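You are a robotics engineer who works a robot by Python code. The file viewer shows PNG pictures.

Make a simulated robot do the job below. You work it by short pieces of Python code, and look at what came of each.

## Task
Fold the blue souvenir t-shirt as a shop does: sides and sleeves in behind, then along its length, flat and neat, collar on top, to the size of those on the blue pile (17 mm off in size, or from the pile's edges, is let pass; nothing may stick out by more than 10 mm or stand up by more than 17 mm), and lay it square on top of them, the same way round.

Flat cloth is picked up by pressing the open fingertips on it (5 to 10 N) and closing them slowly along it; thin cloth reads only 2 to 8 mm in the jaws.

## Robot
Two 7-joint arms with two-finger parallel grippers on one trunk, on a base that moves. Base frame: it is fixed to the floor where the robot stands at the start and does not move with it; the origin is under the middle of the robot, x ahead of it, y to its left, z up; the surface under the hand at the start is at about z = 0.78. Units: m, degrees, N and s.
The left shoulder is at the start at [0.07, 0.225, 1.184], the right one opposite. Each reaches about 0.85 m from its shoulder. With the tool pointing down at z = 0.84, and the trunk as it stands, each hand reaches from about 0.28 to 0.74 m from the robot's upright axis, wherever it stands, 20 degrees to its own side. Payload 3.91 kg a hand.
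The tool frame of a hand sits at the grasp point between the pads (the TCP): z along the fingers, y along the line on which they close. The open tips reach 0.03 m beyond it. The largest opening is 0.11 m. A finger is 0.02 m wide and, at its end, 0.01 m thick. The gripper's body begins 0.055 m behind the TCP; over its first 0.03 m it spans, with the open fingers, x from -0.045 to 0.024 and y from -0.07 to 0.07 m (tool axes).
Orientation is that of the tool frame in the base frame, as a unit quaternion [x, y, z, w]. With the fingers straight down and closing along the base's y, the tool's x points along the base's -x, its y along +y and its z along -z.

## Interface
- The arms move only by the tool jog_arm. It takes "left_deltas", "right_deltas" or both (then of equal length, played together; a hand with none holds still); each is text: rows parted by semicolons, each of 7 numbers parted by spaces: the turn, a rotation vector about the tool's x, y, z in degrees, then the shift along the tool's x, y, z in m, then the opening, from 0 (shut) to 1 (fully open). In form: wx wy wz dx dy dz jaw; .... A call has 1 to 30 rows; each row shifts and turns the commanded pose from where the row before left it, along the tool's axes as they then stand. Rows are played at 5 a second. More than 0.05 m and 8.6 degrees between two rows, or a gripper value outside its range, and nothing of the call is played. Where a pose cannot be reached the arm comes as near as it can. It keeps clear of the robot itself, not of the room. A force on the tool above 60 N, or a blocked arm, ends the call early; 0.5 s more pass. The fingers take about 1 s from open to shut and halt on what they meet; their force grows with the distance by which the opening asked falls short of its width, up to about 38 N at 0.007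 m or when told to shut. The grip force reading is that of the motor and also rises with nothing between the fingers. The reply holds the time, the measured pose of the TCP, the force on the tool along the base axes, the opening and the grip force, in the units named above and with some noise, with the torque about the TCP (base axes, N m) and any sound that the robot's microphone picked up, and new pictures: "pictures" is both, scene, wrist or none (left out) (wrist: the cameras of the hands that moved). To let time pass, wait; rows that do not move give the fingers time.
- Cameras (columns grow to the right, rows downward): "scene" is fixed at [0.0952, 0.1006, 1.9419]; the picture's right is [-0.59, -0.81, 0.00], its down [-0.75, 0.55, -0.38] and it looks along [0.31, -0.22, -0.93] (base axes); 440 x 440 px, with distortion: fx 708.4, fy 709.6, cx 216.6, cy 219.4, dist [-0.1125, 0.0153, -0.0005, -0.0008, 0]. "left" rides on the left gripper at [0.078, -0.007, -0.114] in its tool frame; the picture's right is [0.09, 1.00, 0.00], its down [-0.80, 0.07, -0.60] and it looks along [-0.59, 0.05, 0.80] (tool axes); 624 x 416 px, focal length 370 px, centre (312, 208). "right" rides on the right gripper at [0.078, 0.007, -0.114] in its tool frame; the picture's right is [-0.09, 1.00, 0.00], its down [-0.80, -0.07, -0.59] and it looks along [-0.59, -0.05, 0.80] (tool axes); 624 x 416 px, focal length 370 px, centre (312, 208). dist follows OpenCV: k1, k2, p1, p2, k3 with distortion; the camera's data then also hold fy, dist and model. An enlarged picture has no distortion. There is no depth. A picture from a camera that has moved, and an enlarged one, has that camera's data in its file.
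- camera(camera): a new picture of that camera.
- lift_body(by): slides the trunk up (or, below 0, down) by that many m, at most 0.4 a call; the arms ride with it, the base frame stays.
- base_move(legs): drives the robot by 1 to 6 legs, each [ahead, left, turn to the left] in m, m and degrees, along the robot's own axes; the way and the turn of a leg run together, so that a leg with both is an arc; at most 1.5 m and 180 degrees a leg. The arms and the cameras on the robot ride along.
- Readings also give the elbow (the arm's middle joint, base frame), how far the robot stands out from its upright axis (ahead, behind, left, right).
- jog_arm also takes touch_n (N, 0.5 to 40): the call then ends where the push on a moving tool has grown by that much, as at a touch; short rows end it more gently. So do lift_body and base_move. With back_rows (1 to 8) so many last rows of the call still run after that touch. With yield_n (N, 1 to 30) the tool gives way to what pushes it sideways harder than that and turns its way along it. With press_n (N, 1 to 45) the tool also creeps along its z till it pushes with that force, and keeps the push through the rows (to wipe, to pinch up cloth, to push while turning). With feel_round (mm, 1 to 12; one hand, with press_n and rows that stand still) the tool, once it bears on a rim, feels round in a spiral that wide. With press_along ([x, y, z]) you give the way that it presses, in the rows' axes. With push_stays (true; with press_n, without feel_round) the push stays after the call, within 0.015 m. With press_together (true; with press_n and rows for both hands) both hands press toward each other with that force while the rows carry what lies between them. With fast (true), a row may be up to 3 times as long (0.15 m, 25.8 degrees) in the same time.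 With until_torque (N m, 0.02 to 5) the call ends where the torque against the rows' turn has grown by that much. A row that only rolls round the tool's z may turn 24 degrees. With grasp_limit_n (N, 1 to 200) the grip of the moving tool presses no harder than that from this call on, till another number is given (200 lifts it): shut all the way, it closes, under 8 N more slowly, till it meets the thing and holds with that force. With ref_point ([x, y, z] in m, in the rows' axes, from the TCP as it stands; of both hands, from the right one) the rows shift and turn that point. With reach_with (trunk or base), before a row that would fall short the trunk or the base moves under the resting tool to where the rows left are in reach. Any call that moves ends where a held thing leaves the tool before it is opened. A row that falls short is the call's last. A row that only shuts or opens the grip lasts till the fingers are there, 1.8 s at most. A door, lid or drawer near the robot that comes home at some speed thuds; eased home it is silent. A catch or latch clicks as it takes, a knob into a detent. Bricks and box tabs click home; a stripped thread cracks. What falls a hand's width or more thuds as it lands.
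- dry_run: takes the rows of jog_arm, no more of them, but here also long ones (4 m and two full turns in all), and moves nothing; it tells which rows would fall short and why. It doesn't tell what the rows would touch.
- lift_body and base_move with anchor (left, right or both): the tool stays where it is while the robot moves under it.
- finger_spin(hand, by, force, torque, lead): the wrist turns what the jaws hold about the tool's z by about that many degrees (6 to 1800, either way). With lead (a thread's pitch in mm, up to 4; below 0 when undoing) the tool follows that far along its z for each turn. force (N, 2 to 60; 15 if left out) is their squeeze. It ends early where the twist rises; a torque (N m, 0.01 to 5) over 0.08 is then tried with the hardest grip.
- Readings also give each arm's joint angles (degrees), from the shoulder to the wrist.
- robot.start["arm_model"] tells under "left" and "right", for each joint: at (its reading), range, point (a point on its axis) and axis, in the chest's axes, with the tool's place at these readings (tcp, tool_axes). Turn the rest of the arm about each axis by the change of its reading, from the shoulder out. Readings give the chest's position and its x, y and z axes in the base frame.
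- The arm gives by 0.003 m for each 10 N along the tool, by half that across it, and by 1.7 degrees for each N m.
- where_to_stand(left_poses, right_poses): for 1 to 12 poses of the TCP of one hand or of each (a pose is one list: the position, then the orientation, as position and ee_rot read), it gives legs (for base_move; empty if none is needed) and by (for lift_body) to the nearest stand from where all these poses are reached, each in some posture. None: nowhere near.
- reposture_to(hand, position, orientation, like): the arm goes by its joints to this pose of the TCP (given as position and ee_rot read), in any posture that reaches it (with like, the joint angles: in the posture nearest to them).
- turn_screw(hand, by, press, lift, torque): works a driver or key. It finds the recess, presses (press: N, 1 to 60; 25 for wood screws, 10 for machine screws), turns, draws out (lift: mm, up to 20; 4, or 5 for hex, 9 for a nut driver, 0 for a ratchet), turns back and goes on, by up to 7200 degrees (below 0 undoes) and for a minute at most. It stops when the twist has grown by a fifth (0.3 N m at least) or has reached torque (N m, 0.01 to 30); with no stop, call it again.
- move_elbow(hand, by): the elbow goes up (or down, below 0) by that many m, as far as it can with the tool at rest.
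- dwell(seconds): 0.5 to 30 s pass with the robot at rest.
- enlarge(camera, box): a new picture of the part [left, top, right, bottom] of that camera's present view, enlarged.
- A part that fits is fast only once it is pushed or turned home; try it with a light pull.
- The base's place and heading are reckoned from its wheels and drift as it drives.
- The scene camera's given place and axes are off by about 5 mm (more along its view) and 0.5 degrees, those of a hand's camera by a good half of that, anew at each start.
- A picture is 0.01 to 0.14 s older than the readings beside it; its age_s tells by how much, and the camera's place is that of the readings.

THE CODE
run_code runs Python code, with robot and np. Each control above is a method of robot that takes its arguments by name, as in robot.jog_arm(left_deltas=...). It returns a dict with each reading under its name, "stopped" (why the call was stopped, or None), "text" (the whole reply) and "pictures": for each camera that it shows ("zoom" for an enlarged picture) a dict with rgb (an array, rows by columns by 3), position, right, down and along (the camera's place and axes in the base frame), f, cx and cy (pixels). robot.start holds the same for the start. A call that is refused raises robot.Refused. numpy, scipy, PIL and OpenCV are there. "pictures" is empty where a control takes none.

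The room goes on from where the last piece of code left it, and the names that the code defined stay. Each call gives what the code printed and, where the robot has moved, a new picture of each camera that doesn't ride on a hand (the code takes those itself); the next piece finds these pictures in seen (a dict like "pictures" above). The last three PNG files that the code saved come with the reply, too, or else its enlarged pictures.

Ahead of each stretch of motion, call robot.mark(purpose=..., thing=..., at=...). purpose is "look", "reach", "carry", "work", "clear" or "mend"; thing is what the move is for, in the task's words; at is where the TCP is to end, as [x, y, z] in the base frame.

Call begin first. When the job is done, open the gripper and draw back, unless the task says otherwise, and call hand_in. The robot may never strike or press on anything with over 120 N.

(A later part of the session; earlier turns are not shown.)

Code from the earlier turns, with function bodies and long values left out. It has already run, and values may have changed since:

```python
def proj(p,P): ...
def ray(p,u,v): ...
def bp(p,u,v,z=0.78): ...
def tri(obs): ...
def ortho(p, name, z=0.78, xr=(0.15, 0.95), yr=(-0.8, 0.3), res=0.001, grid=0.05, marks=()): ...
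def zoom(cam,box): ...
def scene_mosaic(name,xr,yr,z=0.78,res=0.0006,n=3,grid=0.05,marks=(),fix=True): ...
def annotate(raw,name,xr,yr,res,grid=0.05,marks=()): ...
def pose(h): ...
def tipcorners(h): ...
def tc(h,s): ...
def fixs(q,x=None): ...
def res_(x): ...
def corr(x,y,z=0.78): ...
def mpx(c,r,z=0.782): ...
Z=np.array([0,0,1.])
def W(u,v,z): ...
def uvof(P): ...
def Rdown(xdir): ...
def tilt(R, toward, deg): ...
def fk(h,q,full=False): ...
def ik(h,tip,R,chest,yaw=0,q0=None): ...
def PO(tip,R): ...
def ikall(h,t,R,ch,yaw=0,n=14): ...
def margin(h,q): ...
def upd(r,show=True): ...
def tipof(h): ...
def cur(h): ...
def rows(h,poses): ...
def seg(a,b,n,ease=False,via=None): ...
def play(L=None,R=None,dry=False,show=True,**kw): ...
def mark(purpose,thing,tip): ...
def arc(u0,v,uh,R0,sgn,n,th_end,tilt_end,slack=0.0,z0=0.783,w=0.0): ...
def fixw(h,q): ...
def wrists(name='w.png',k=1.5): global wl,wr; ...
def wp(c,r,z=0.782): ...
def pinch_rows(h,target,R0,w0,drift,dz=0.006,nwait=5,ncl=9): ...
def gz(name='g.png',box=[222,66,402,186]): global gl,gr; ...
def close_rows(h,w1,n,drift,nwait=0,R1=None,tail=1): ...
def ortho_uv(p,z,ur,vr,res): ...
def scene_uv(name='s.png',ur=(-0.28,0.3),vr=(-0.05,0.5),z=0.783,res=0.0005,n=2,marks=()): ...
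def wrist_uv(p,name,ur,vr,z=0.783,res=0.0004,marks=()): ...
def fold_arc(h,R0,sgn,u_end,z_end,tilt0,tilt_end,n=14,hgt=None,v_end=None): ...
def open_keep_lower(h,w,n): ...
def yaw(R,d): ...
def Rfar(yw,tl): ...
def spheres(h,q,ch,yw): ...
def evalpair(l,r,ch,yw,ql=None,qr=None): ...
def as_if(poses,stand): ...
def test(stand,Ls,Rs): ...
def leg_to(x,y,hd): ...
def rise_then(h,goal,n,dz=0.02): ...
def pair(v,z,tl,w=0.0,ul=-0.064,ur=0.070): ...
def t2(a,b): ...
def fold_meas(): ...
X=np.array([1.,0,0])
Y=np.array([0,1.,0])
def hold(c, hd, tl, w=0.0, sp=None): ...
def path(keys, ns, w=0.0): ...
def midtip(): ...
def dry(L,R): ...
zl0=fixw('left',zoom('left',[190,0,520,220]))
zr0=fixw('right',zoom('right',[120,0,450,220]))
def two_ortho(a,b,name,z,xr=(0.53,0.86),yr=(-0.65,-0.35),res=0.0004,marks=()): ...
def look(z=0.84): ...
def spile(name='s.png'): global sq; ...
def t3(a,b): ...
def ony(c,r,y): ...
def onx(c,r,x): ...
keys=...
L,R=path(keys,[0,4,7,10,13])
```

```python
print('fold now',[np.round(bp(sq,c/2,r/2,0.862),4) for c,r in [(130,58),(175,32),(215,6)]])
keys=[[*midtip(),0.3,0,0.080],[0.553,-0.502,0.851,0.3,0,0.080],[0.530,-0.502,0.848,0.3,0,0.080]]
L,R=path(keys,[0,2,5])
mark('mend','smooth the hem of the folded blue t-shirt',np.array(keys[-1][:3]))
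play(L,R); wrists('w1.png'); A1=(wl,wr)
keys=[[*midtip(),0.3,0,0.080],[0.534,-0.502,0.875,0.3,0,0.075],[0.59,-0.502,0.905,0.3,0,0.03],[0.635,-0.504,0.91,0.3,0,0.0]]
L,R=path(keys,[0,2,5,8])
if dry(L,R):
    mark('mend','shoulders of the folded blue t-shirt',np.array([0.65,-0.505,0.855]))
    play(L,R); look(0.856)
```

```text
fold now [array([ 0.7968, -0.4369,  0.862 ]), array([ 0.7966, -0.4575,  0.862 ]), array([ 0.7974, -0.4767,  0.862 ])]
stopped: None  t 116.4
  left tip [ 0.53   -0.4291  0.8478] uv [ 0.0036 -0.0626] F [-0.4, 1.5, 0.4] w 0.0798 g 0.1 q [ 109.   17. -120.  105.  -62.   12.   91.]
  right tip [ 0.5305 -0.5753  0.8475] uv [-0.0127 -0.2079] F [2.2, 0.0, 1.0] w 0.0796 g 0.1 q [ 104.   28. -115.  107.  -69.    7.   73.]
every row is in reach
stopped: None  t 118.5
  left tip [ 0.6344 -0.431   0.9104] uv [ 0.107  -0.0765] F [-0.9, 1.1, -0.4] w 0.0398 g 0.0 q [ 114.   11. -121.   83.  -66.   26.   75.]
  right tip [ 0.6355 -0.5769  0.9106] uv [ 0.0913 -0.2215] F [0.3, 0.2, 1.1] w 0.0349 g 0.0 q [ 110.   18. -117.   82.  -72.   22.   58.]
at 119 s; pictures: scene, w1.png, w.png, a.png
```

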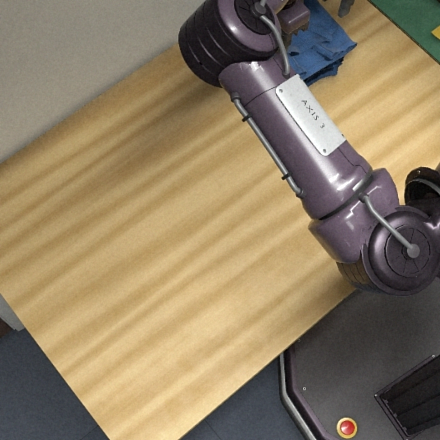

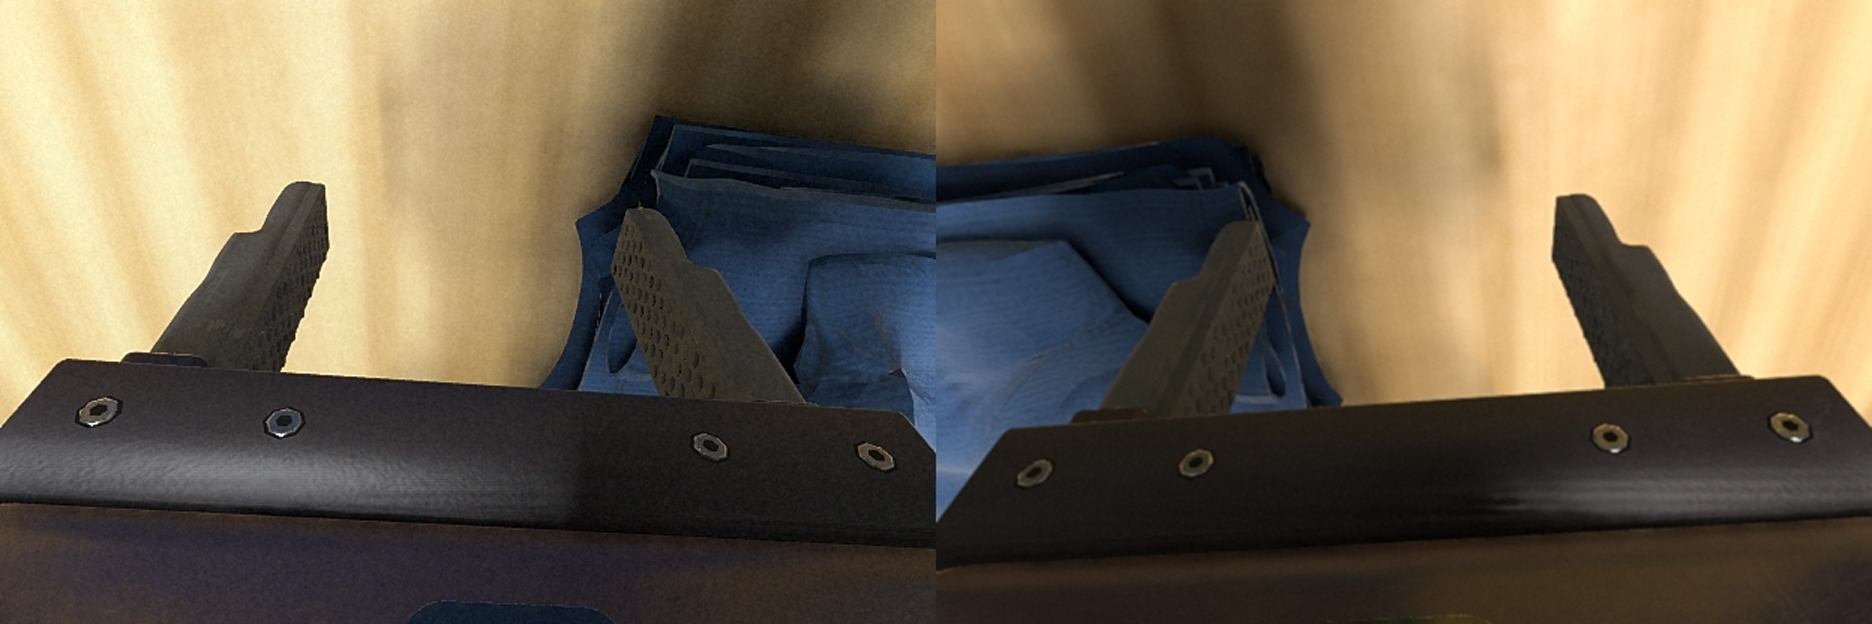

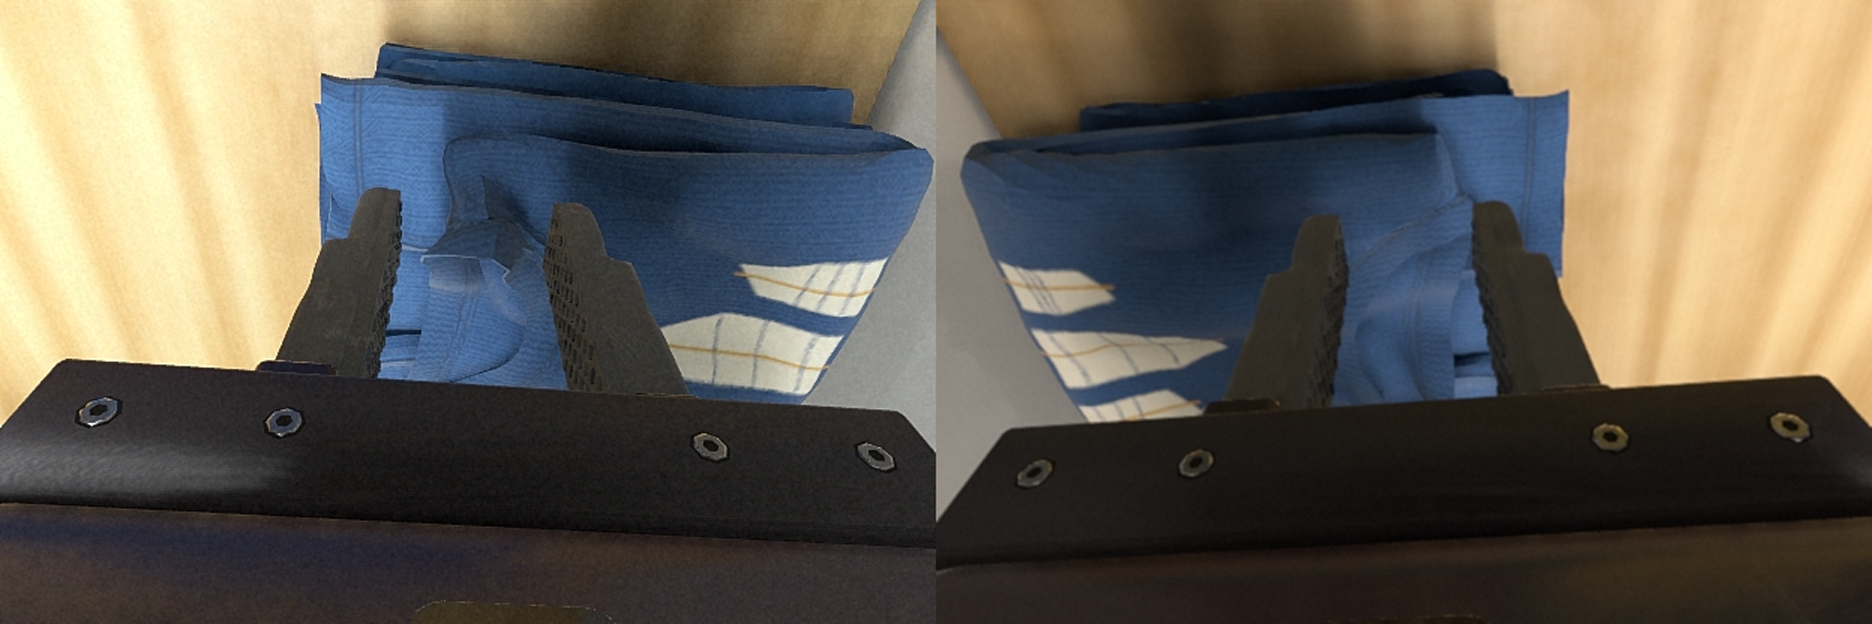

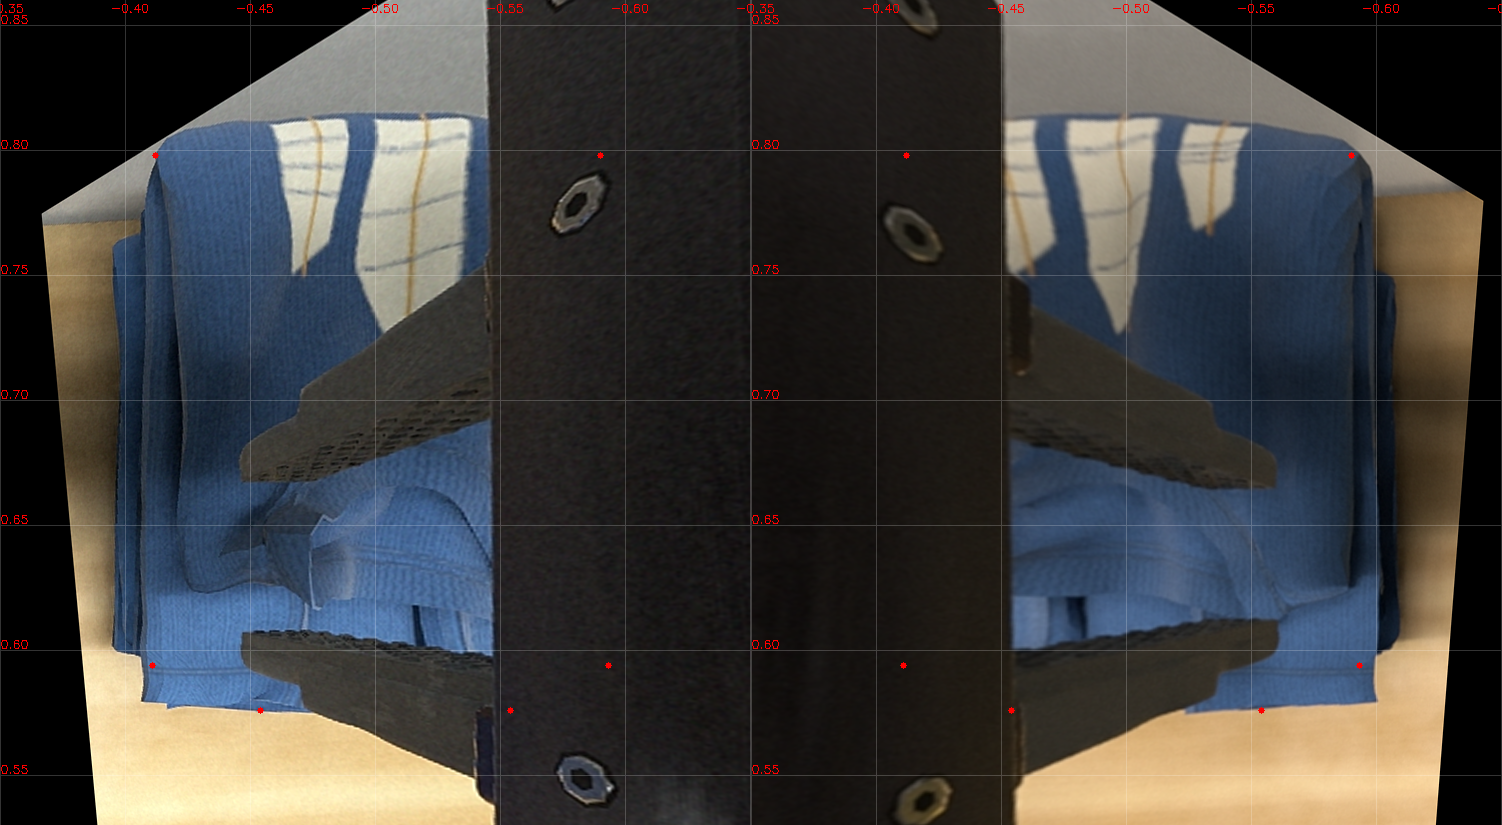

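```python
RLy=Rdown(Y); RRy=Rdown(-Y)
def P3(x,y,z): return np.array([x,y,z])
def both(l,r,n,wl_=None,wr_=None,via=None,Rl=None,Rr=None):
    a=cur('left'); b=cur('right')
    L=seg(a,(P3(*l),Rl or RLy,a[2] if wl_ is None else wl_),n,True,None if via is None else [P3(*l)+via]) if l is not None else None
    R=seg(b,(P3(*r),Rr or RRy,b[2] if wr_ is None else wr_),n,True,None if via is None else [P3(*r)+via]) if r is not None else None
    return L,R
def both(l,r,n,w=None,via=None,tl=0):
    out=[]
    for h,p,R0 in (('left',l,RLy),('right',r,RRy)):
        a=cur(h)
        out.append(None if p is None else seg(a,(P3(*p),tilt(R0,X,tl),a[2] if w is None else w),n,True,None if via is None else [P3(*p)+via]))
    return out
wrists('w1.png'); A2=(wl,wr)
mark('mend','draw the top half of the folded blue t-shirt forward',P3(0.606,-0.504,0.848))
play(*both((0.645,-0.440,0.848),(0.645,-0.573,0.848),6,via=0.03*Z),grasp_limit_n=200)
play(*both((0.627,-0.437,0.848),(0.627,-0.573,0.848),5)); look(0.85)
```

```text
stopped: None  t 121.6
  left tip [ 0.6455 -0.4399  0.8478] uv [ 0.117  -0.0866] F [-1.8, 1.4, 1.6] w 0.0 g 28.3 q [ 106.    8. -124.   76.  -63.   22.   74.]
  right tip [ 0.6456 -0.5733  0.8473] uv [ 0.1018 -0.2192] F [0.0, -0.3, 2.7] w 0.0 g 25.5 q [ 103.   15. -119.   76.  -68.   18.   58.]
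stopped: None  t 123.2
  left tip [ 0.6275 -0.4366  0.8478] uv [ 0.0995 -0.0812] F [-1.9, 0.7, 1.1] w 0.0 g 28.1 q [ 107.   10. -123.   83.  -62.   20.   77.]
  right tip [ 0.627  -0.5736  0.8481] uv [ 0.0833 -0.2173] F [2.2, -0.9, 0.1] w 0.0 g 26.2 q [ 104.   17. -120.   82.  -67.   17.   61.]
at 123 s; pictures: scene, w1.png, w.png, a.png
```

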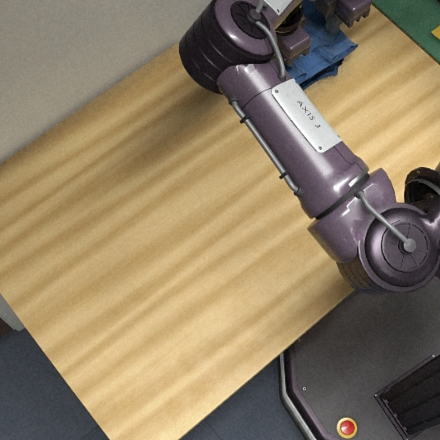

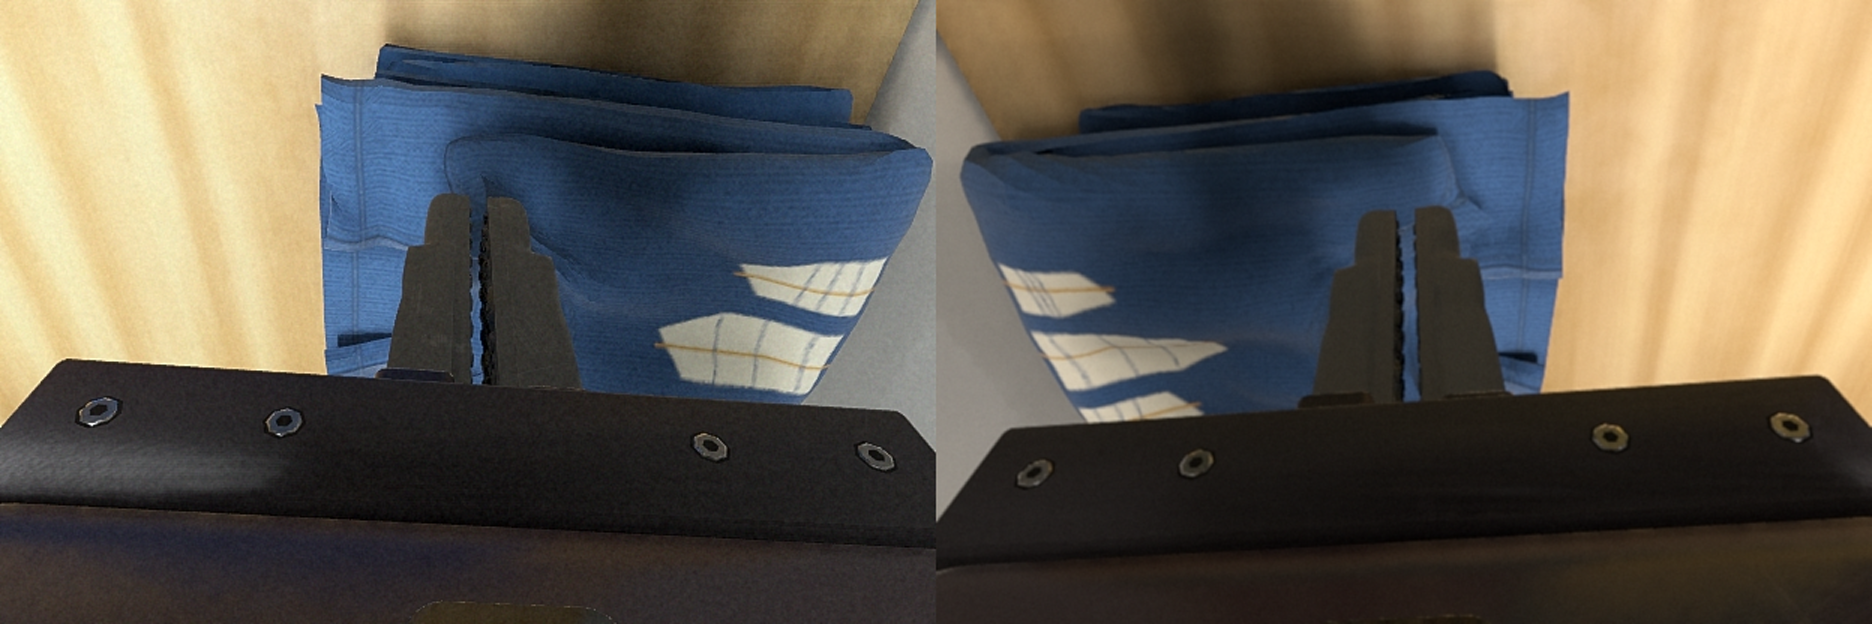

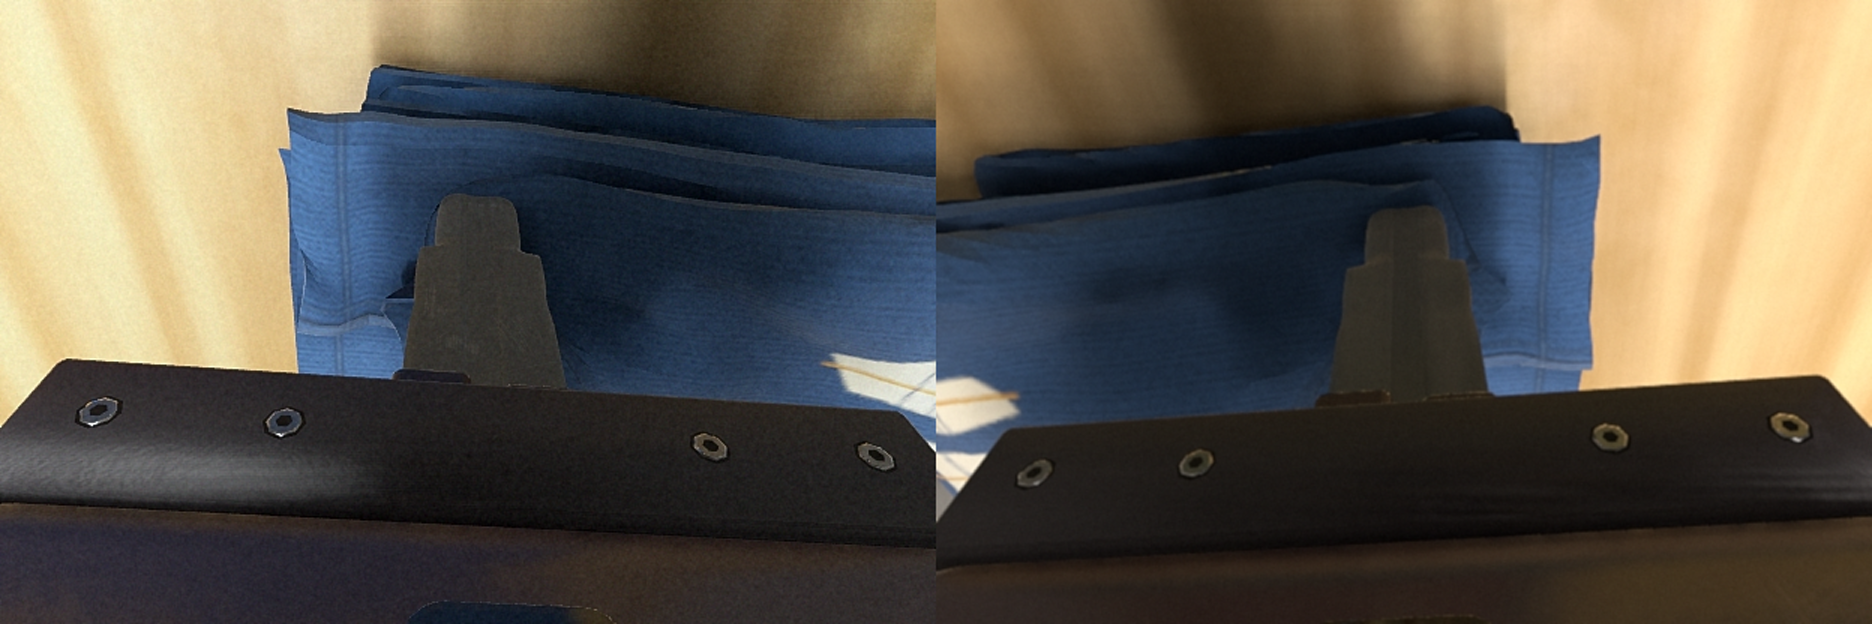

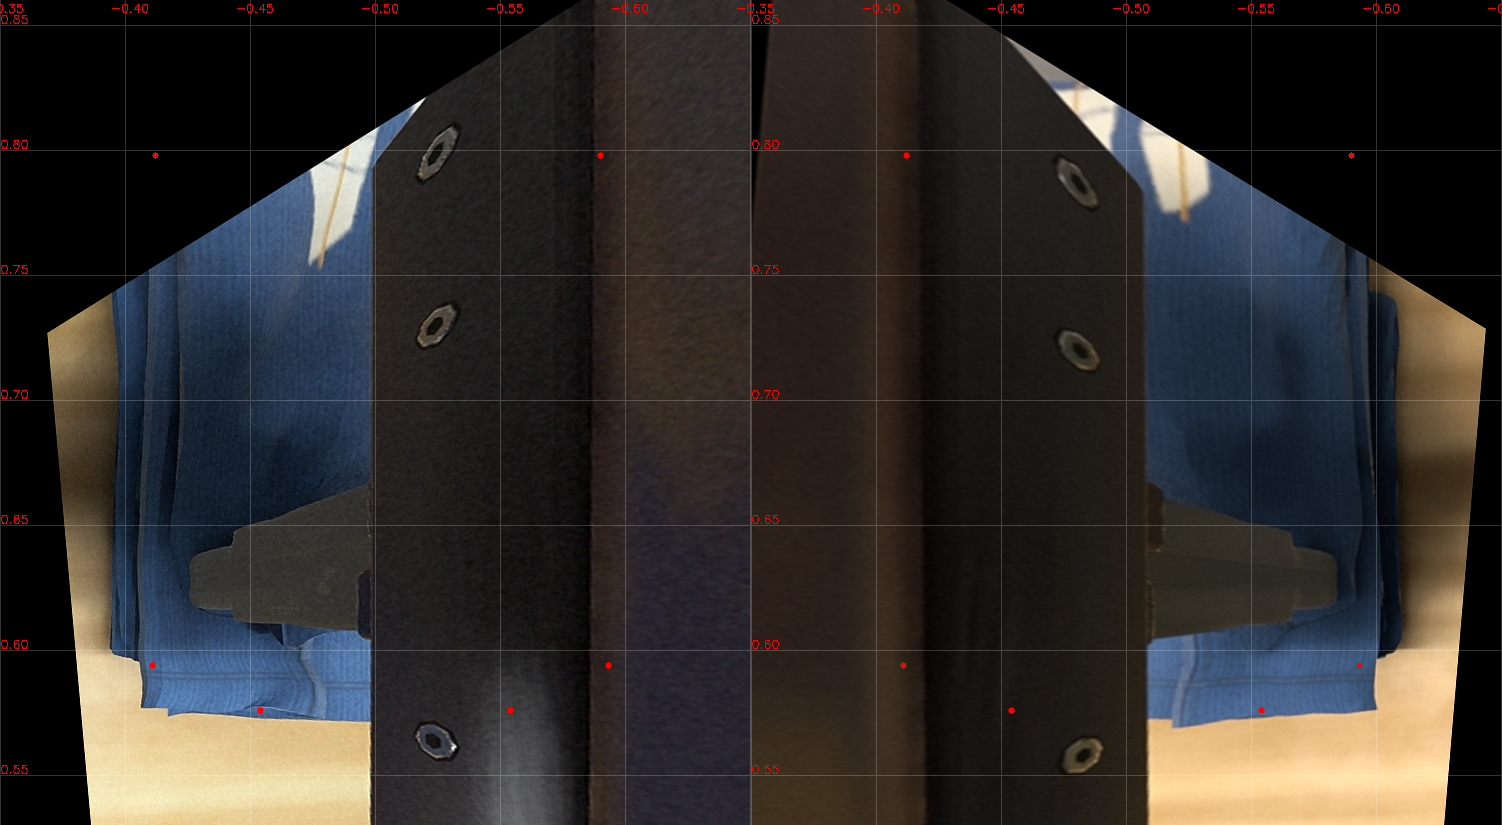

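```python
print('masts',np.round(wp(821,362,0.865),4),np.round(wp(1018,396,0.865),4), np.round(bp(A2[0],733/1.5,272/1.5,0.865),4),np.round(bp(A2[1],(1114-936)/1.5,289/1.5,0.865),4))
play(*both((0.6275,-0.4366,0.8435),(0.627,-0.5736,0.8435),2))
play(*both((0.613,-0.435,tipof('left')[2]),(0.612,-0.574,tipof('right')[2]),5)); look(0.85)
```

```text
masts [ 0.7389 -0.4655  0.865 ] [ 0.756  -0.5362  0.865 ] [ 0.7445 -0.4657  0.865 ] [ 0.76   -0.5381  0.865 ]
stopped: None  t 124.0
  left tip [ 0.6268 -0.4364  0.8431] uv [ 0.0988 -0.0809] F [-1.8, 1.2, 1.7] w 0.0 g 28.3 q [ 106.   10. -124.   82.  -62.   20.   77.]
  right tip [ 0.6266 -0.5729  0.8431] uv [ 0.0829 -0.2166] F [1.1, 0.0, 1.3] w 0.0 g 25.7 q [ 104.   17. -120.   82.  -66.   16.   61.]
stopped: None  t 125.4
  left tip [ 0.6131 -0.4357  0.8438] uv [ 0.0853 -0.0787] F [0.8, 0.1, -0.1] w 0.0 g 28.8 q [ 107.   11. -123.   86.  -62.   18.   79.]
  right tip [ 0.6125 -0.5745  0.8432] uv [ 0.0688 -0.2165] F [1.2, -0.2, -0.1] w 0.0 g 25.2 q [ 104.   19. -119.   86.  -66.   14.   63.]
at 125 s; pictures: scene, w.png, a.png
```

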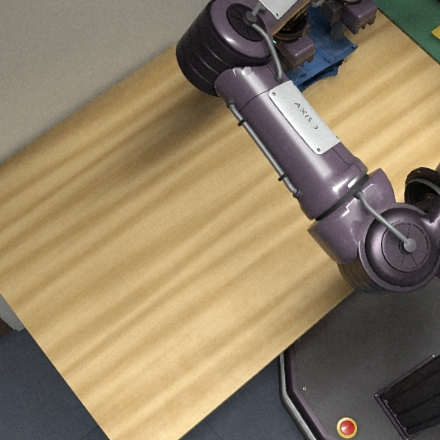

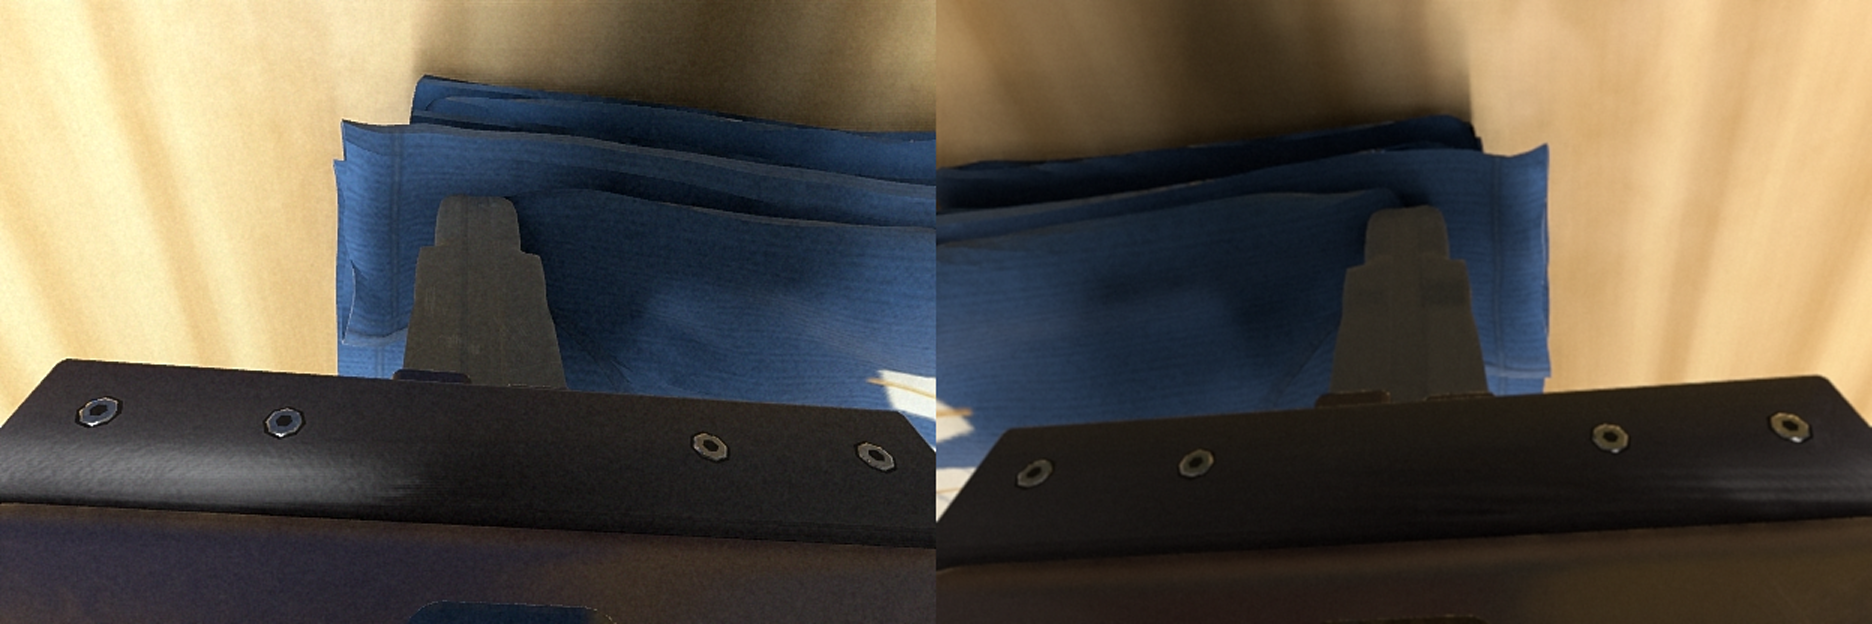

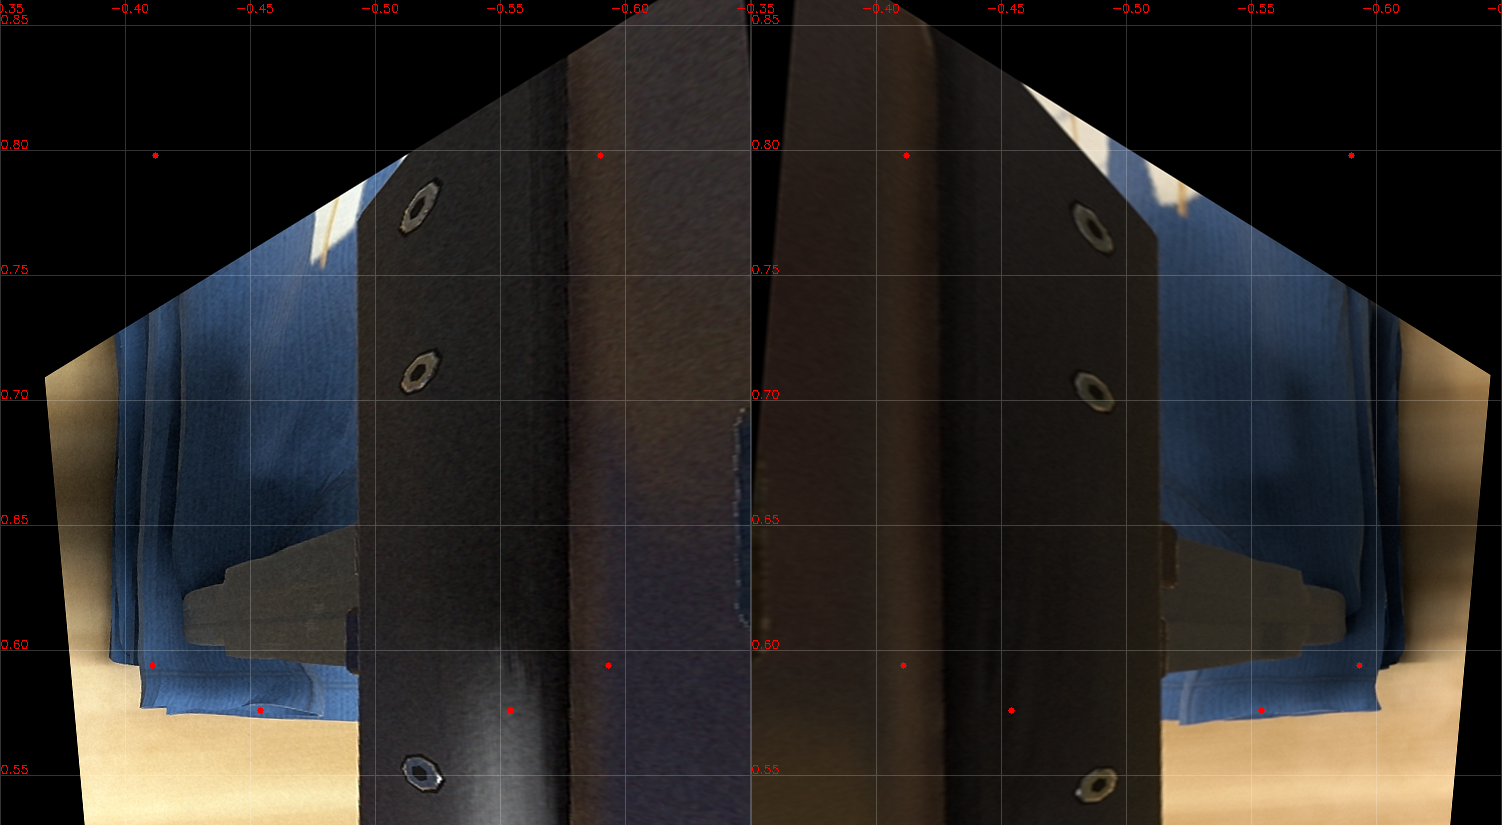

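```python
def hop(l,r,n,h=0.02,w=None,tl=0):
    out=[]
    for hh,p,R0 in (('left',l,RLy),('right',r,RRy)):
        a=cur(hh)
        out.append(None if p is None else seg(a,(P3(*p),tilt(R0,X,tl),a[2] if w is None else w),n,False,[a[0]+h*1.33*Z,P3(*p)+h*1.33*Z]))
    return out
mark('mend','draw the top half of the folded blue t-shirt forward',P3(0.612,-0.504,0.842))
play(*hop((0.645,-0.437,0.843),(0.645,-0.574,0.843),6,0.022))
def press_drag(dl,dr,n,f,nw=4,**kw):
    out=[]
    for h,d in (('left',dl),('right',dr)):
        a=cur(h); out.append(None if d is None else [a]*nw+seg(a,(a[0]+P3(d[0],d[1],0),a[1],a[2]),n))
    return play(*out,press_n=f,**kw)
press_drag((-0.014,0.001),(-0.014,0),5,6); look(0.85)
```

```text
stopped: None  t 127.0
  left tip [ 0.6449 -0.4368  0.8425] uv [ 0.1168 -0.0834] F [-1.2, 1.0, 2.2] w 0.0 g 28.4 q [ 105.    8. -124.   77.  -62.   22.   74.]
  right tip [ 0.6441 -0.5738  0.8429] uv [ 0.1003 -0.2194] F [1.2, -1.3, 2.0] w 0.0 g 25.7 q [ 102.   15. -119.   77.  -67.   17.   58.]
stopped: None  t 129.2
  left tip [ 0.6313 -0.4359  0.8334] uv [ 0.1034 -0.081 ] F [0.9, 1.4, 1.9] w 0.0 g 28.3 q [ 104.   10. -123.   80.  -62.   19.   76.]
  right tip [ 0.6305 -0.5736  0.8349] uv [ 0.0868 -0.2177] F [1.8, -0.5, 1.1] w 0.0 g 25.5 q [ 102.   16. -119.   80.  -67.   15.   60.]
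at 129 s; pictures: scene, w.png, a.png
```

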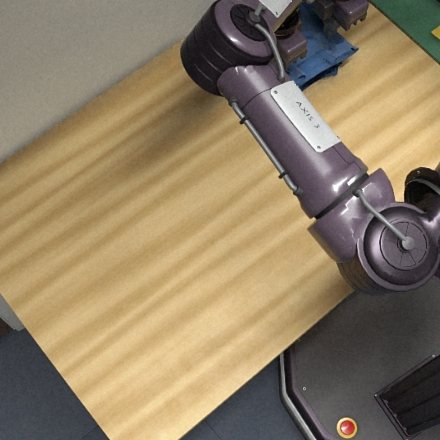

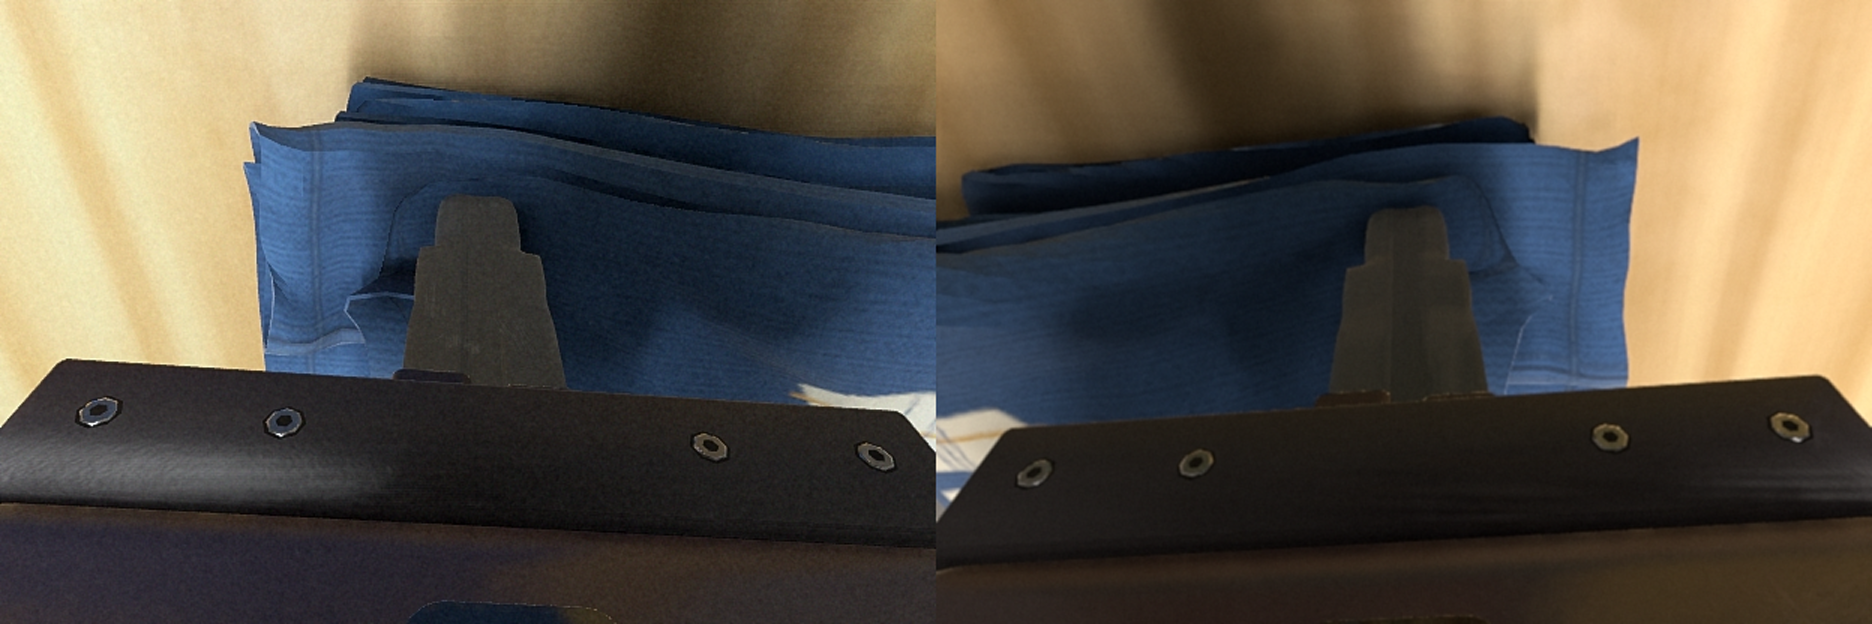

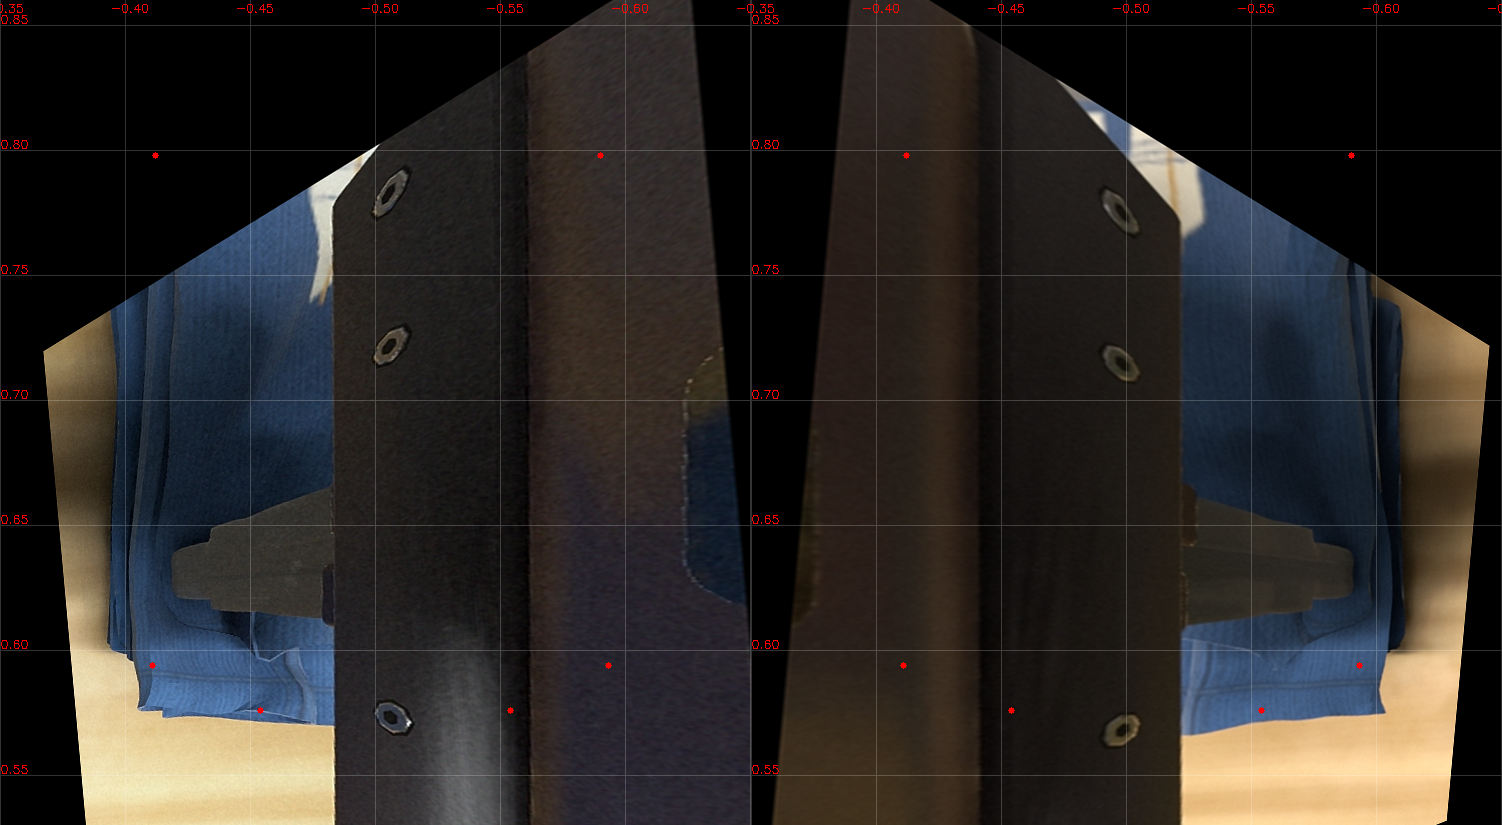

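```python
mark('mend','draw the top half of the folded blue t-shirt forward',P3(0.603,-0.504,0.832))
play(*both((0.613,-0.4345,0.8315),(0.613,-0.5735,0.8325),6)); look(0.843)
```

```text
stopped: None  t 130.7
  left tip [ 0.6132 -0.4342  0.8312] uv [ 0.0856 -0.0772] F [-0.3, 0.0, 1.0] w 0.0 g 28.1 q [ 105.   11. -122.   85.  -62.   17.   78.]
  right tip [ 0.6133 -0.5739  0.8319] uv [ 0.0696 -0.216 ] F [2.6, -0.7, 1.9] w 0.0 g 25.5 q [ 102.   19. -118.   85.  -66.   13.   62.]
at 131 s; pictures: scene, w.png, a.png
```

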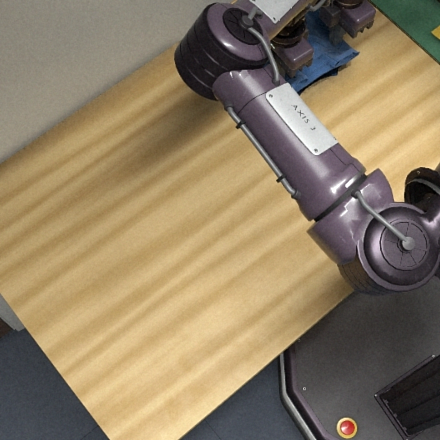

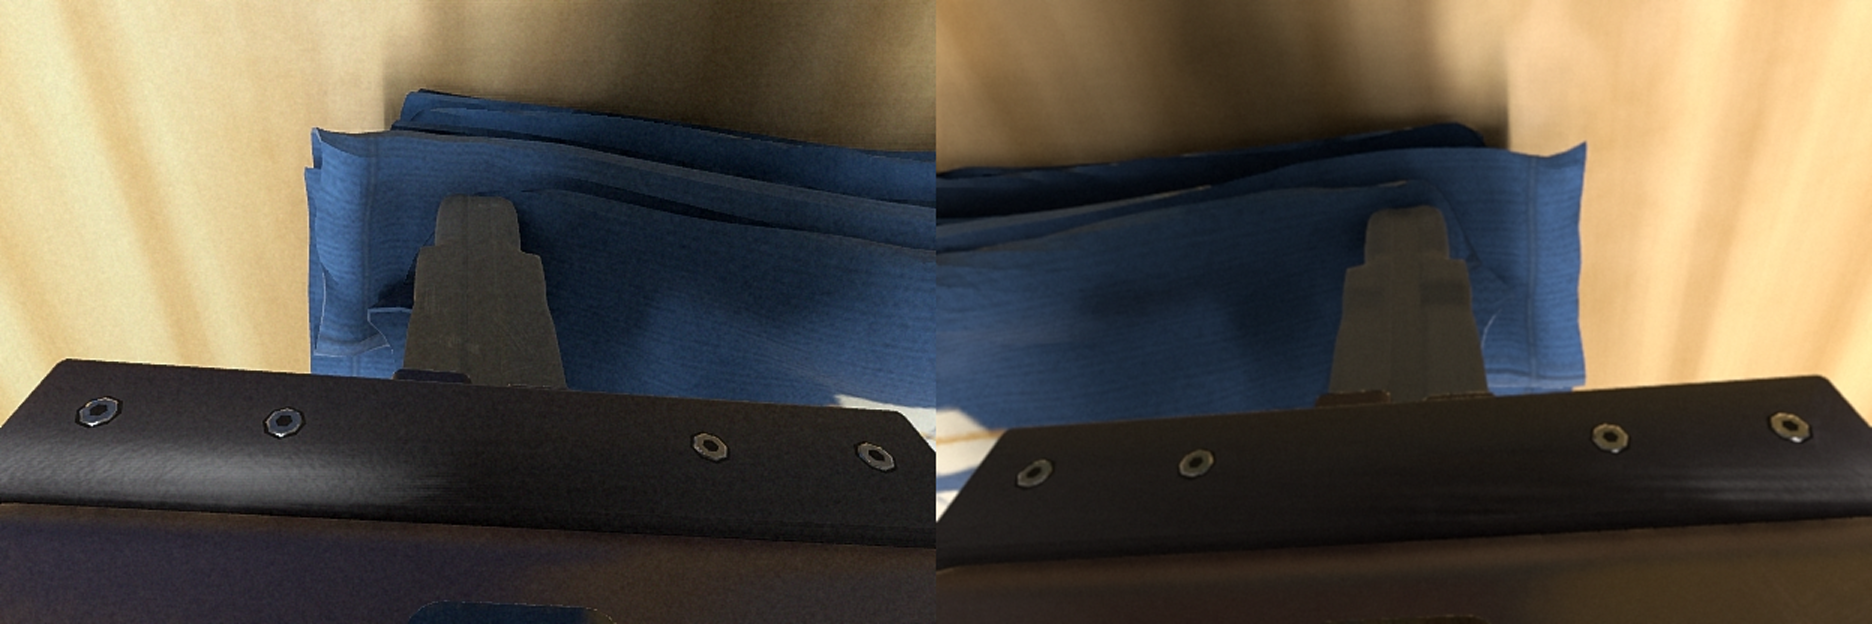

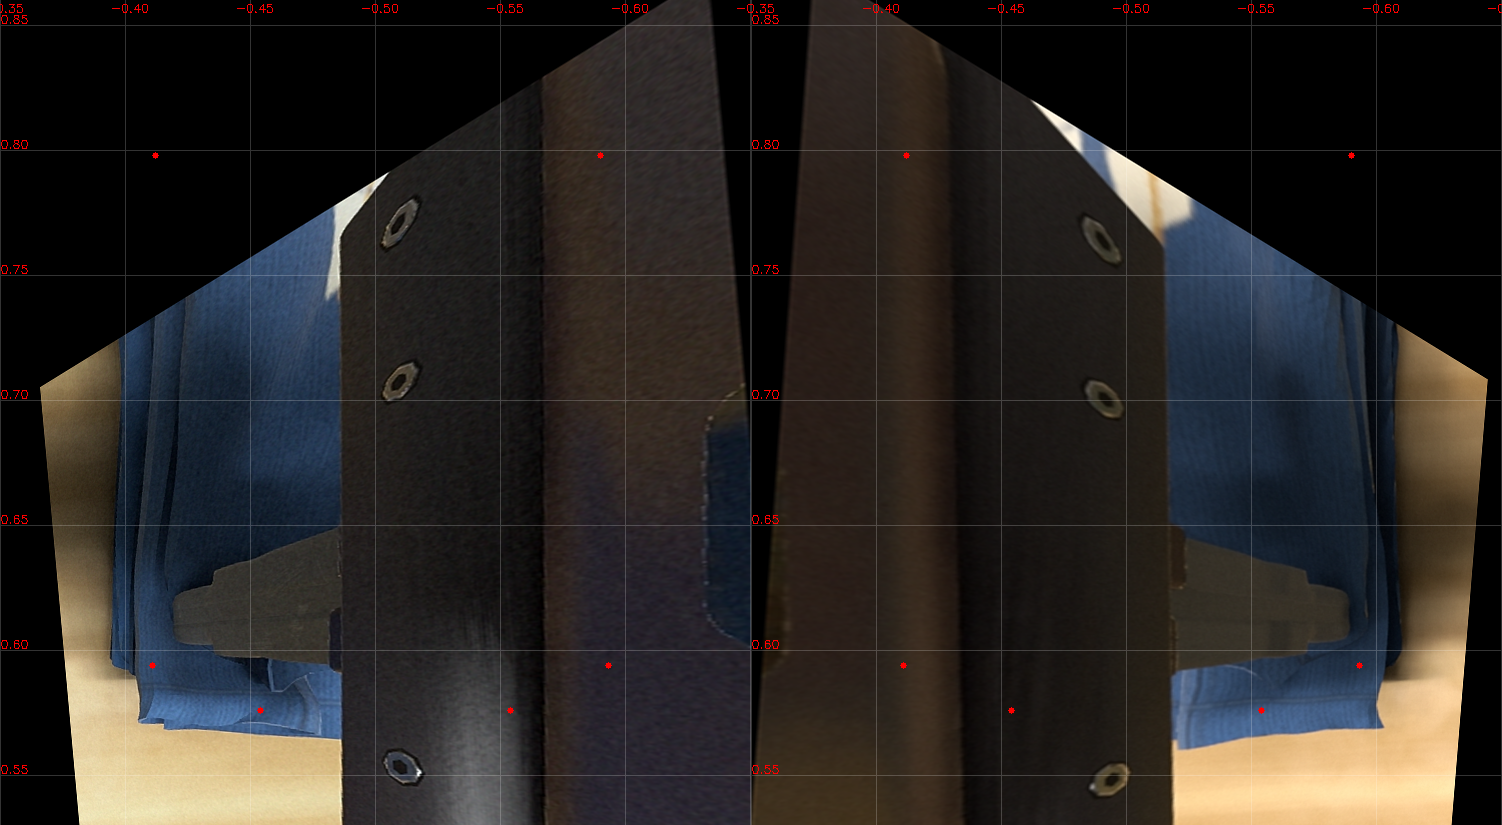

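```python
print('pile corner',np.round(wp(418,90,0.786),4),np.round(bp(A2[0],386/1.5,44/1.5,0.786),4),np.round(bp(A1[0],657/1.5,116/1.5,0.786),4))
L,R=hop((0.642,-0.436,0.832),(0.642,-0.573,0.832),8,0.032)
play(L[:4],R[:4],show=False); wrists('w1.png'); play(L[4:],R[4:])
r=press_drag((-0.018,0.001),(-0.018,0),6,6,nw=3); look(0.843)
```

```text
pile corner [ 0.5929 -0.4094  0.786 ] [ 0.5942 -0.4088  0.786 ] [ 0.5961 -0.4091  0.786 ]
stopped: None  t 135.5
  left tip [ 0.6425 -0.4366  0.8323] uv [ 0.1144 -0.083 ] F [-1.8, 0.0, 2.4] w 0.0 g 28.4 q [ 104.    8. -124.   77.  -61.   20.   74.]
  right tip [ 0.6421 -0.573   0.8323] uv [ 0.0983 -0.2184] F [1.0, -0.4, 2.9] w 0.0 g 25.6 q [ 101.   15. -118.   77.  -67.   15.   57.]
stopped: None  t 137.8
  left tip [ 0.6247 -0.4355  0.8249] uv [ 0.0969 -0.0798] F [-0.3, 0.8, 3.5] w 0.0 g 28.7 q [ 104.   10. -123.   82.  -61.   17.   76.]
  right tip [ 0.625  -0.5729  0.8251] uv [ 0.0813 -0.2164] F [3.7, -1.0, 0.8] w 0.0 g 25.6 q [ 100.   18. -118.   82.  -66.   12.   60.]
at 138 s; pictures: scene, w1.png, w.png, a.png
```

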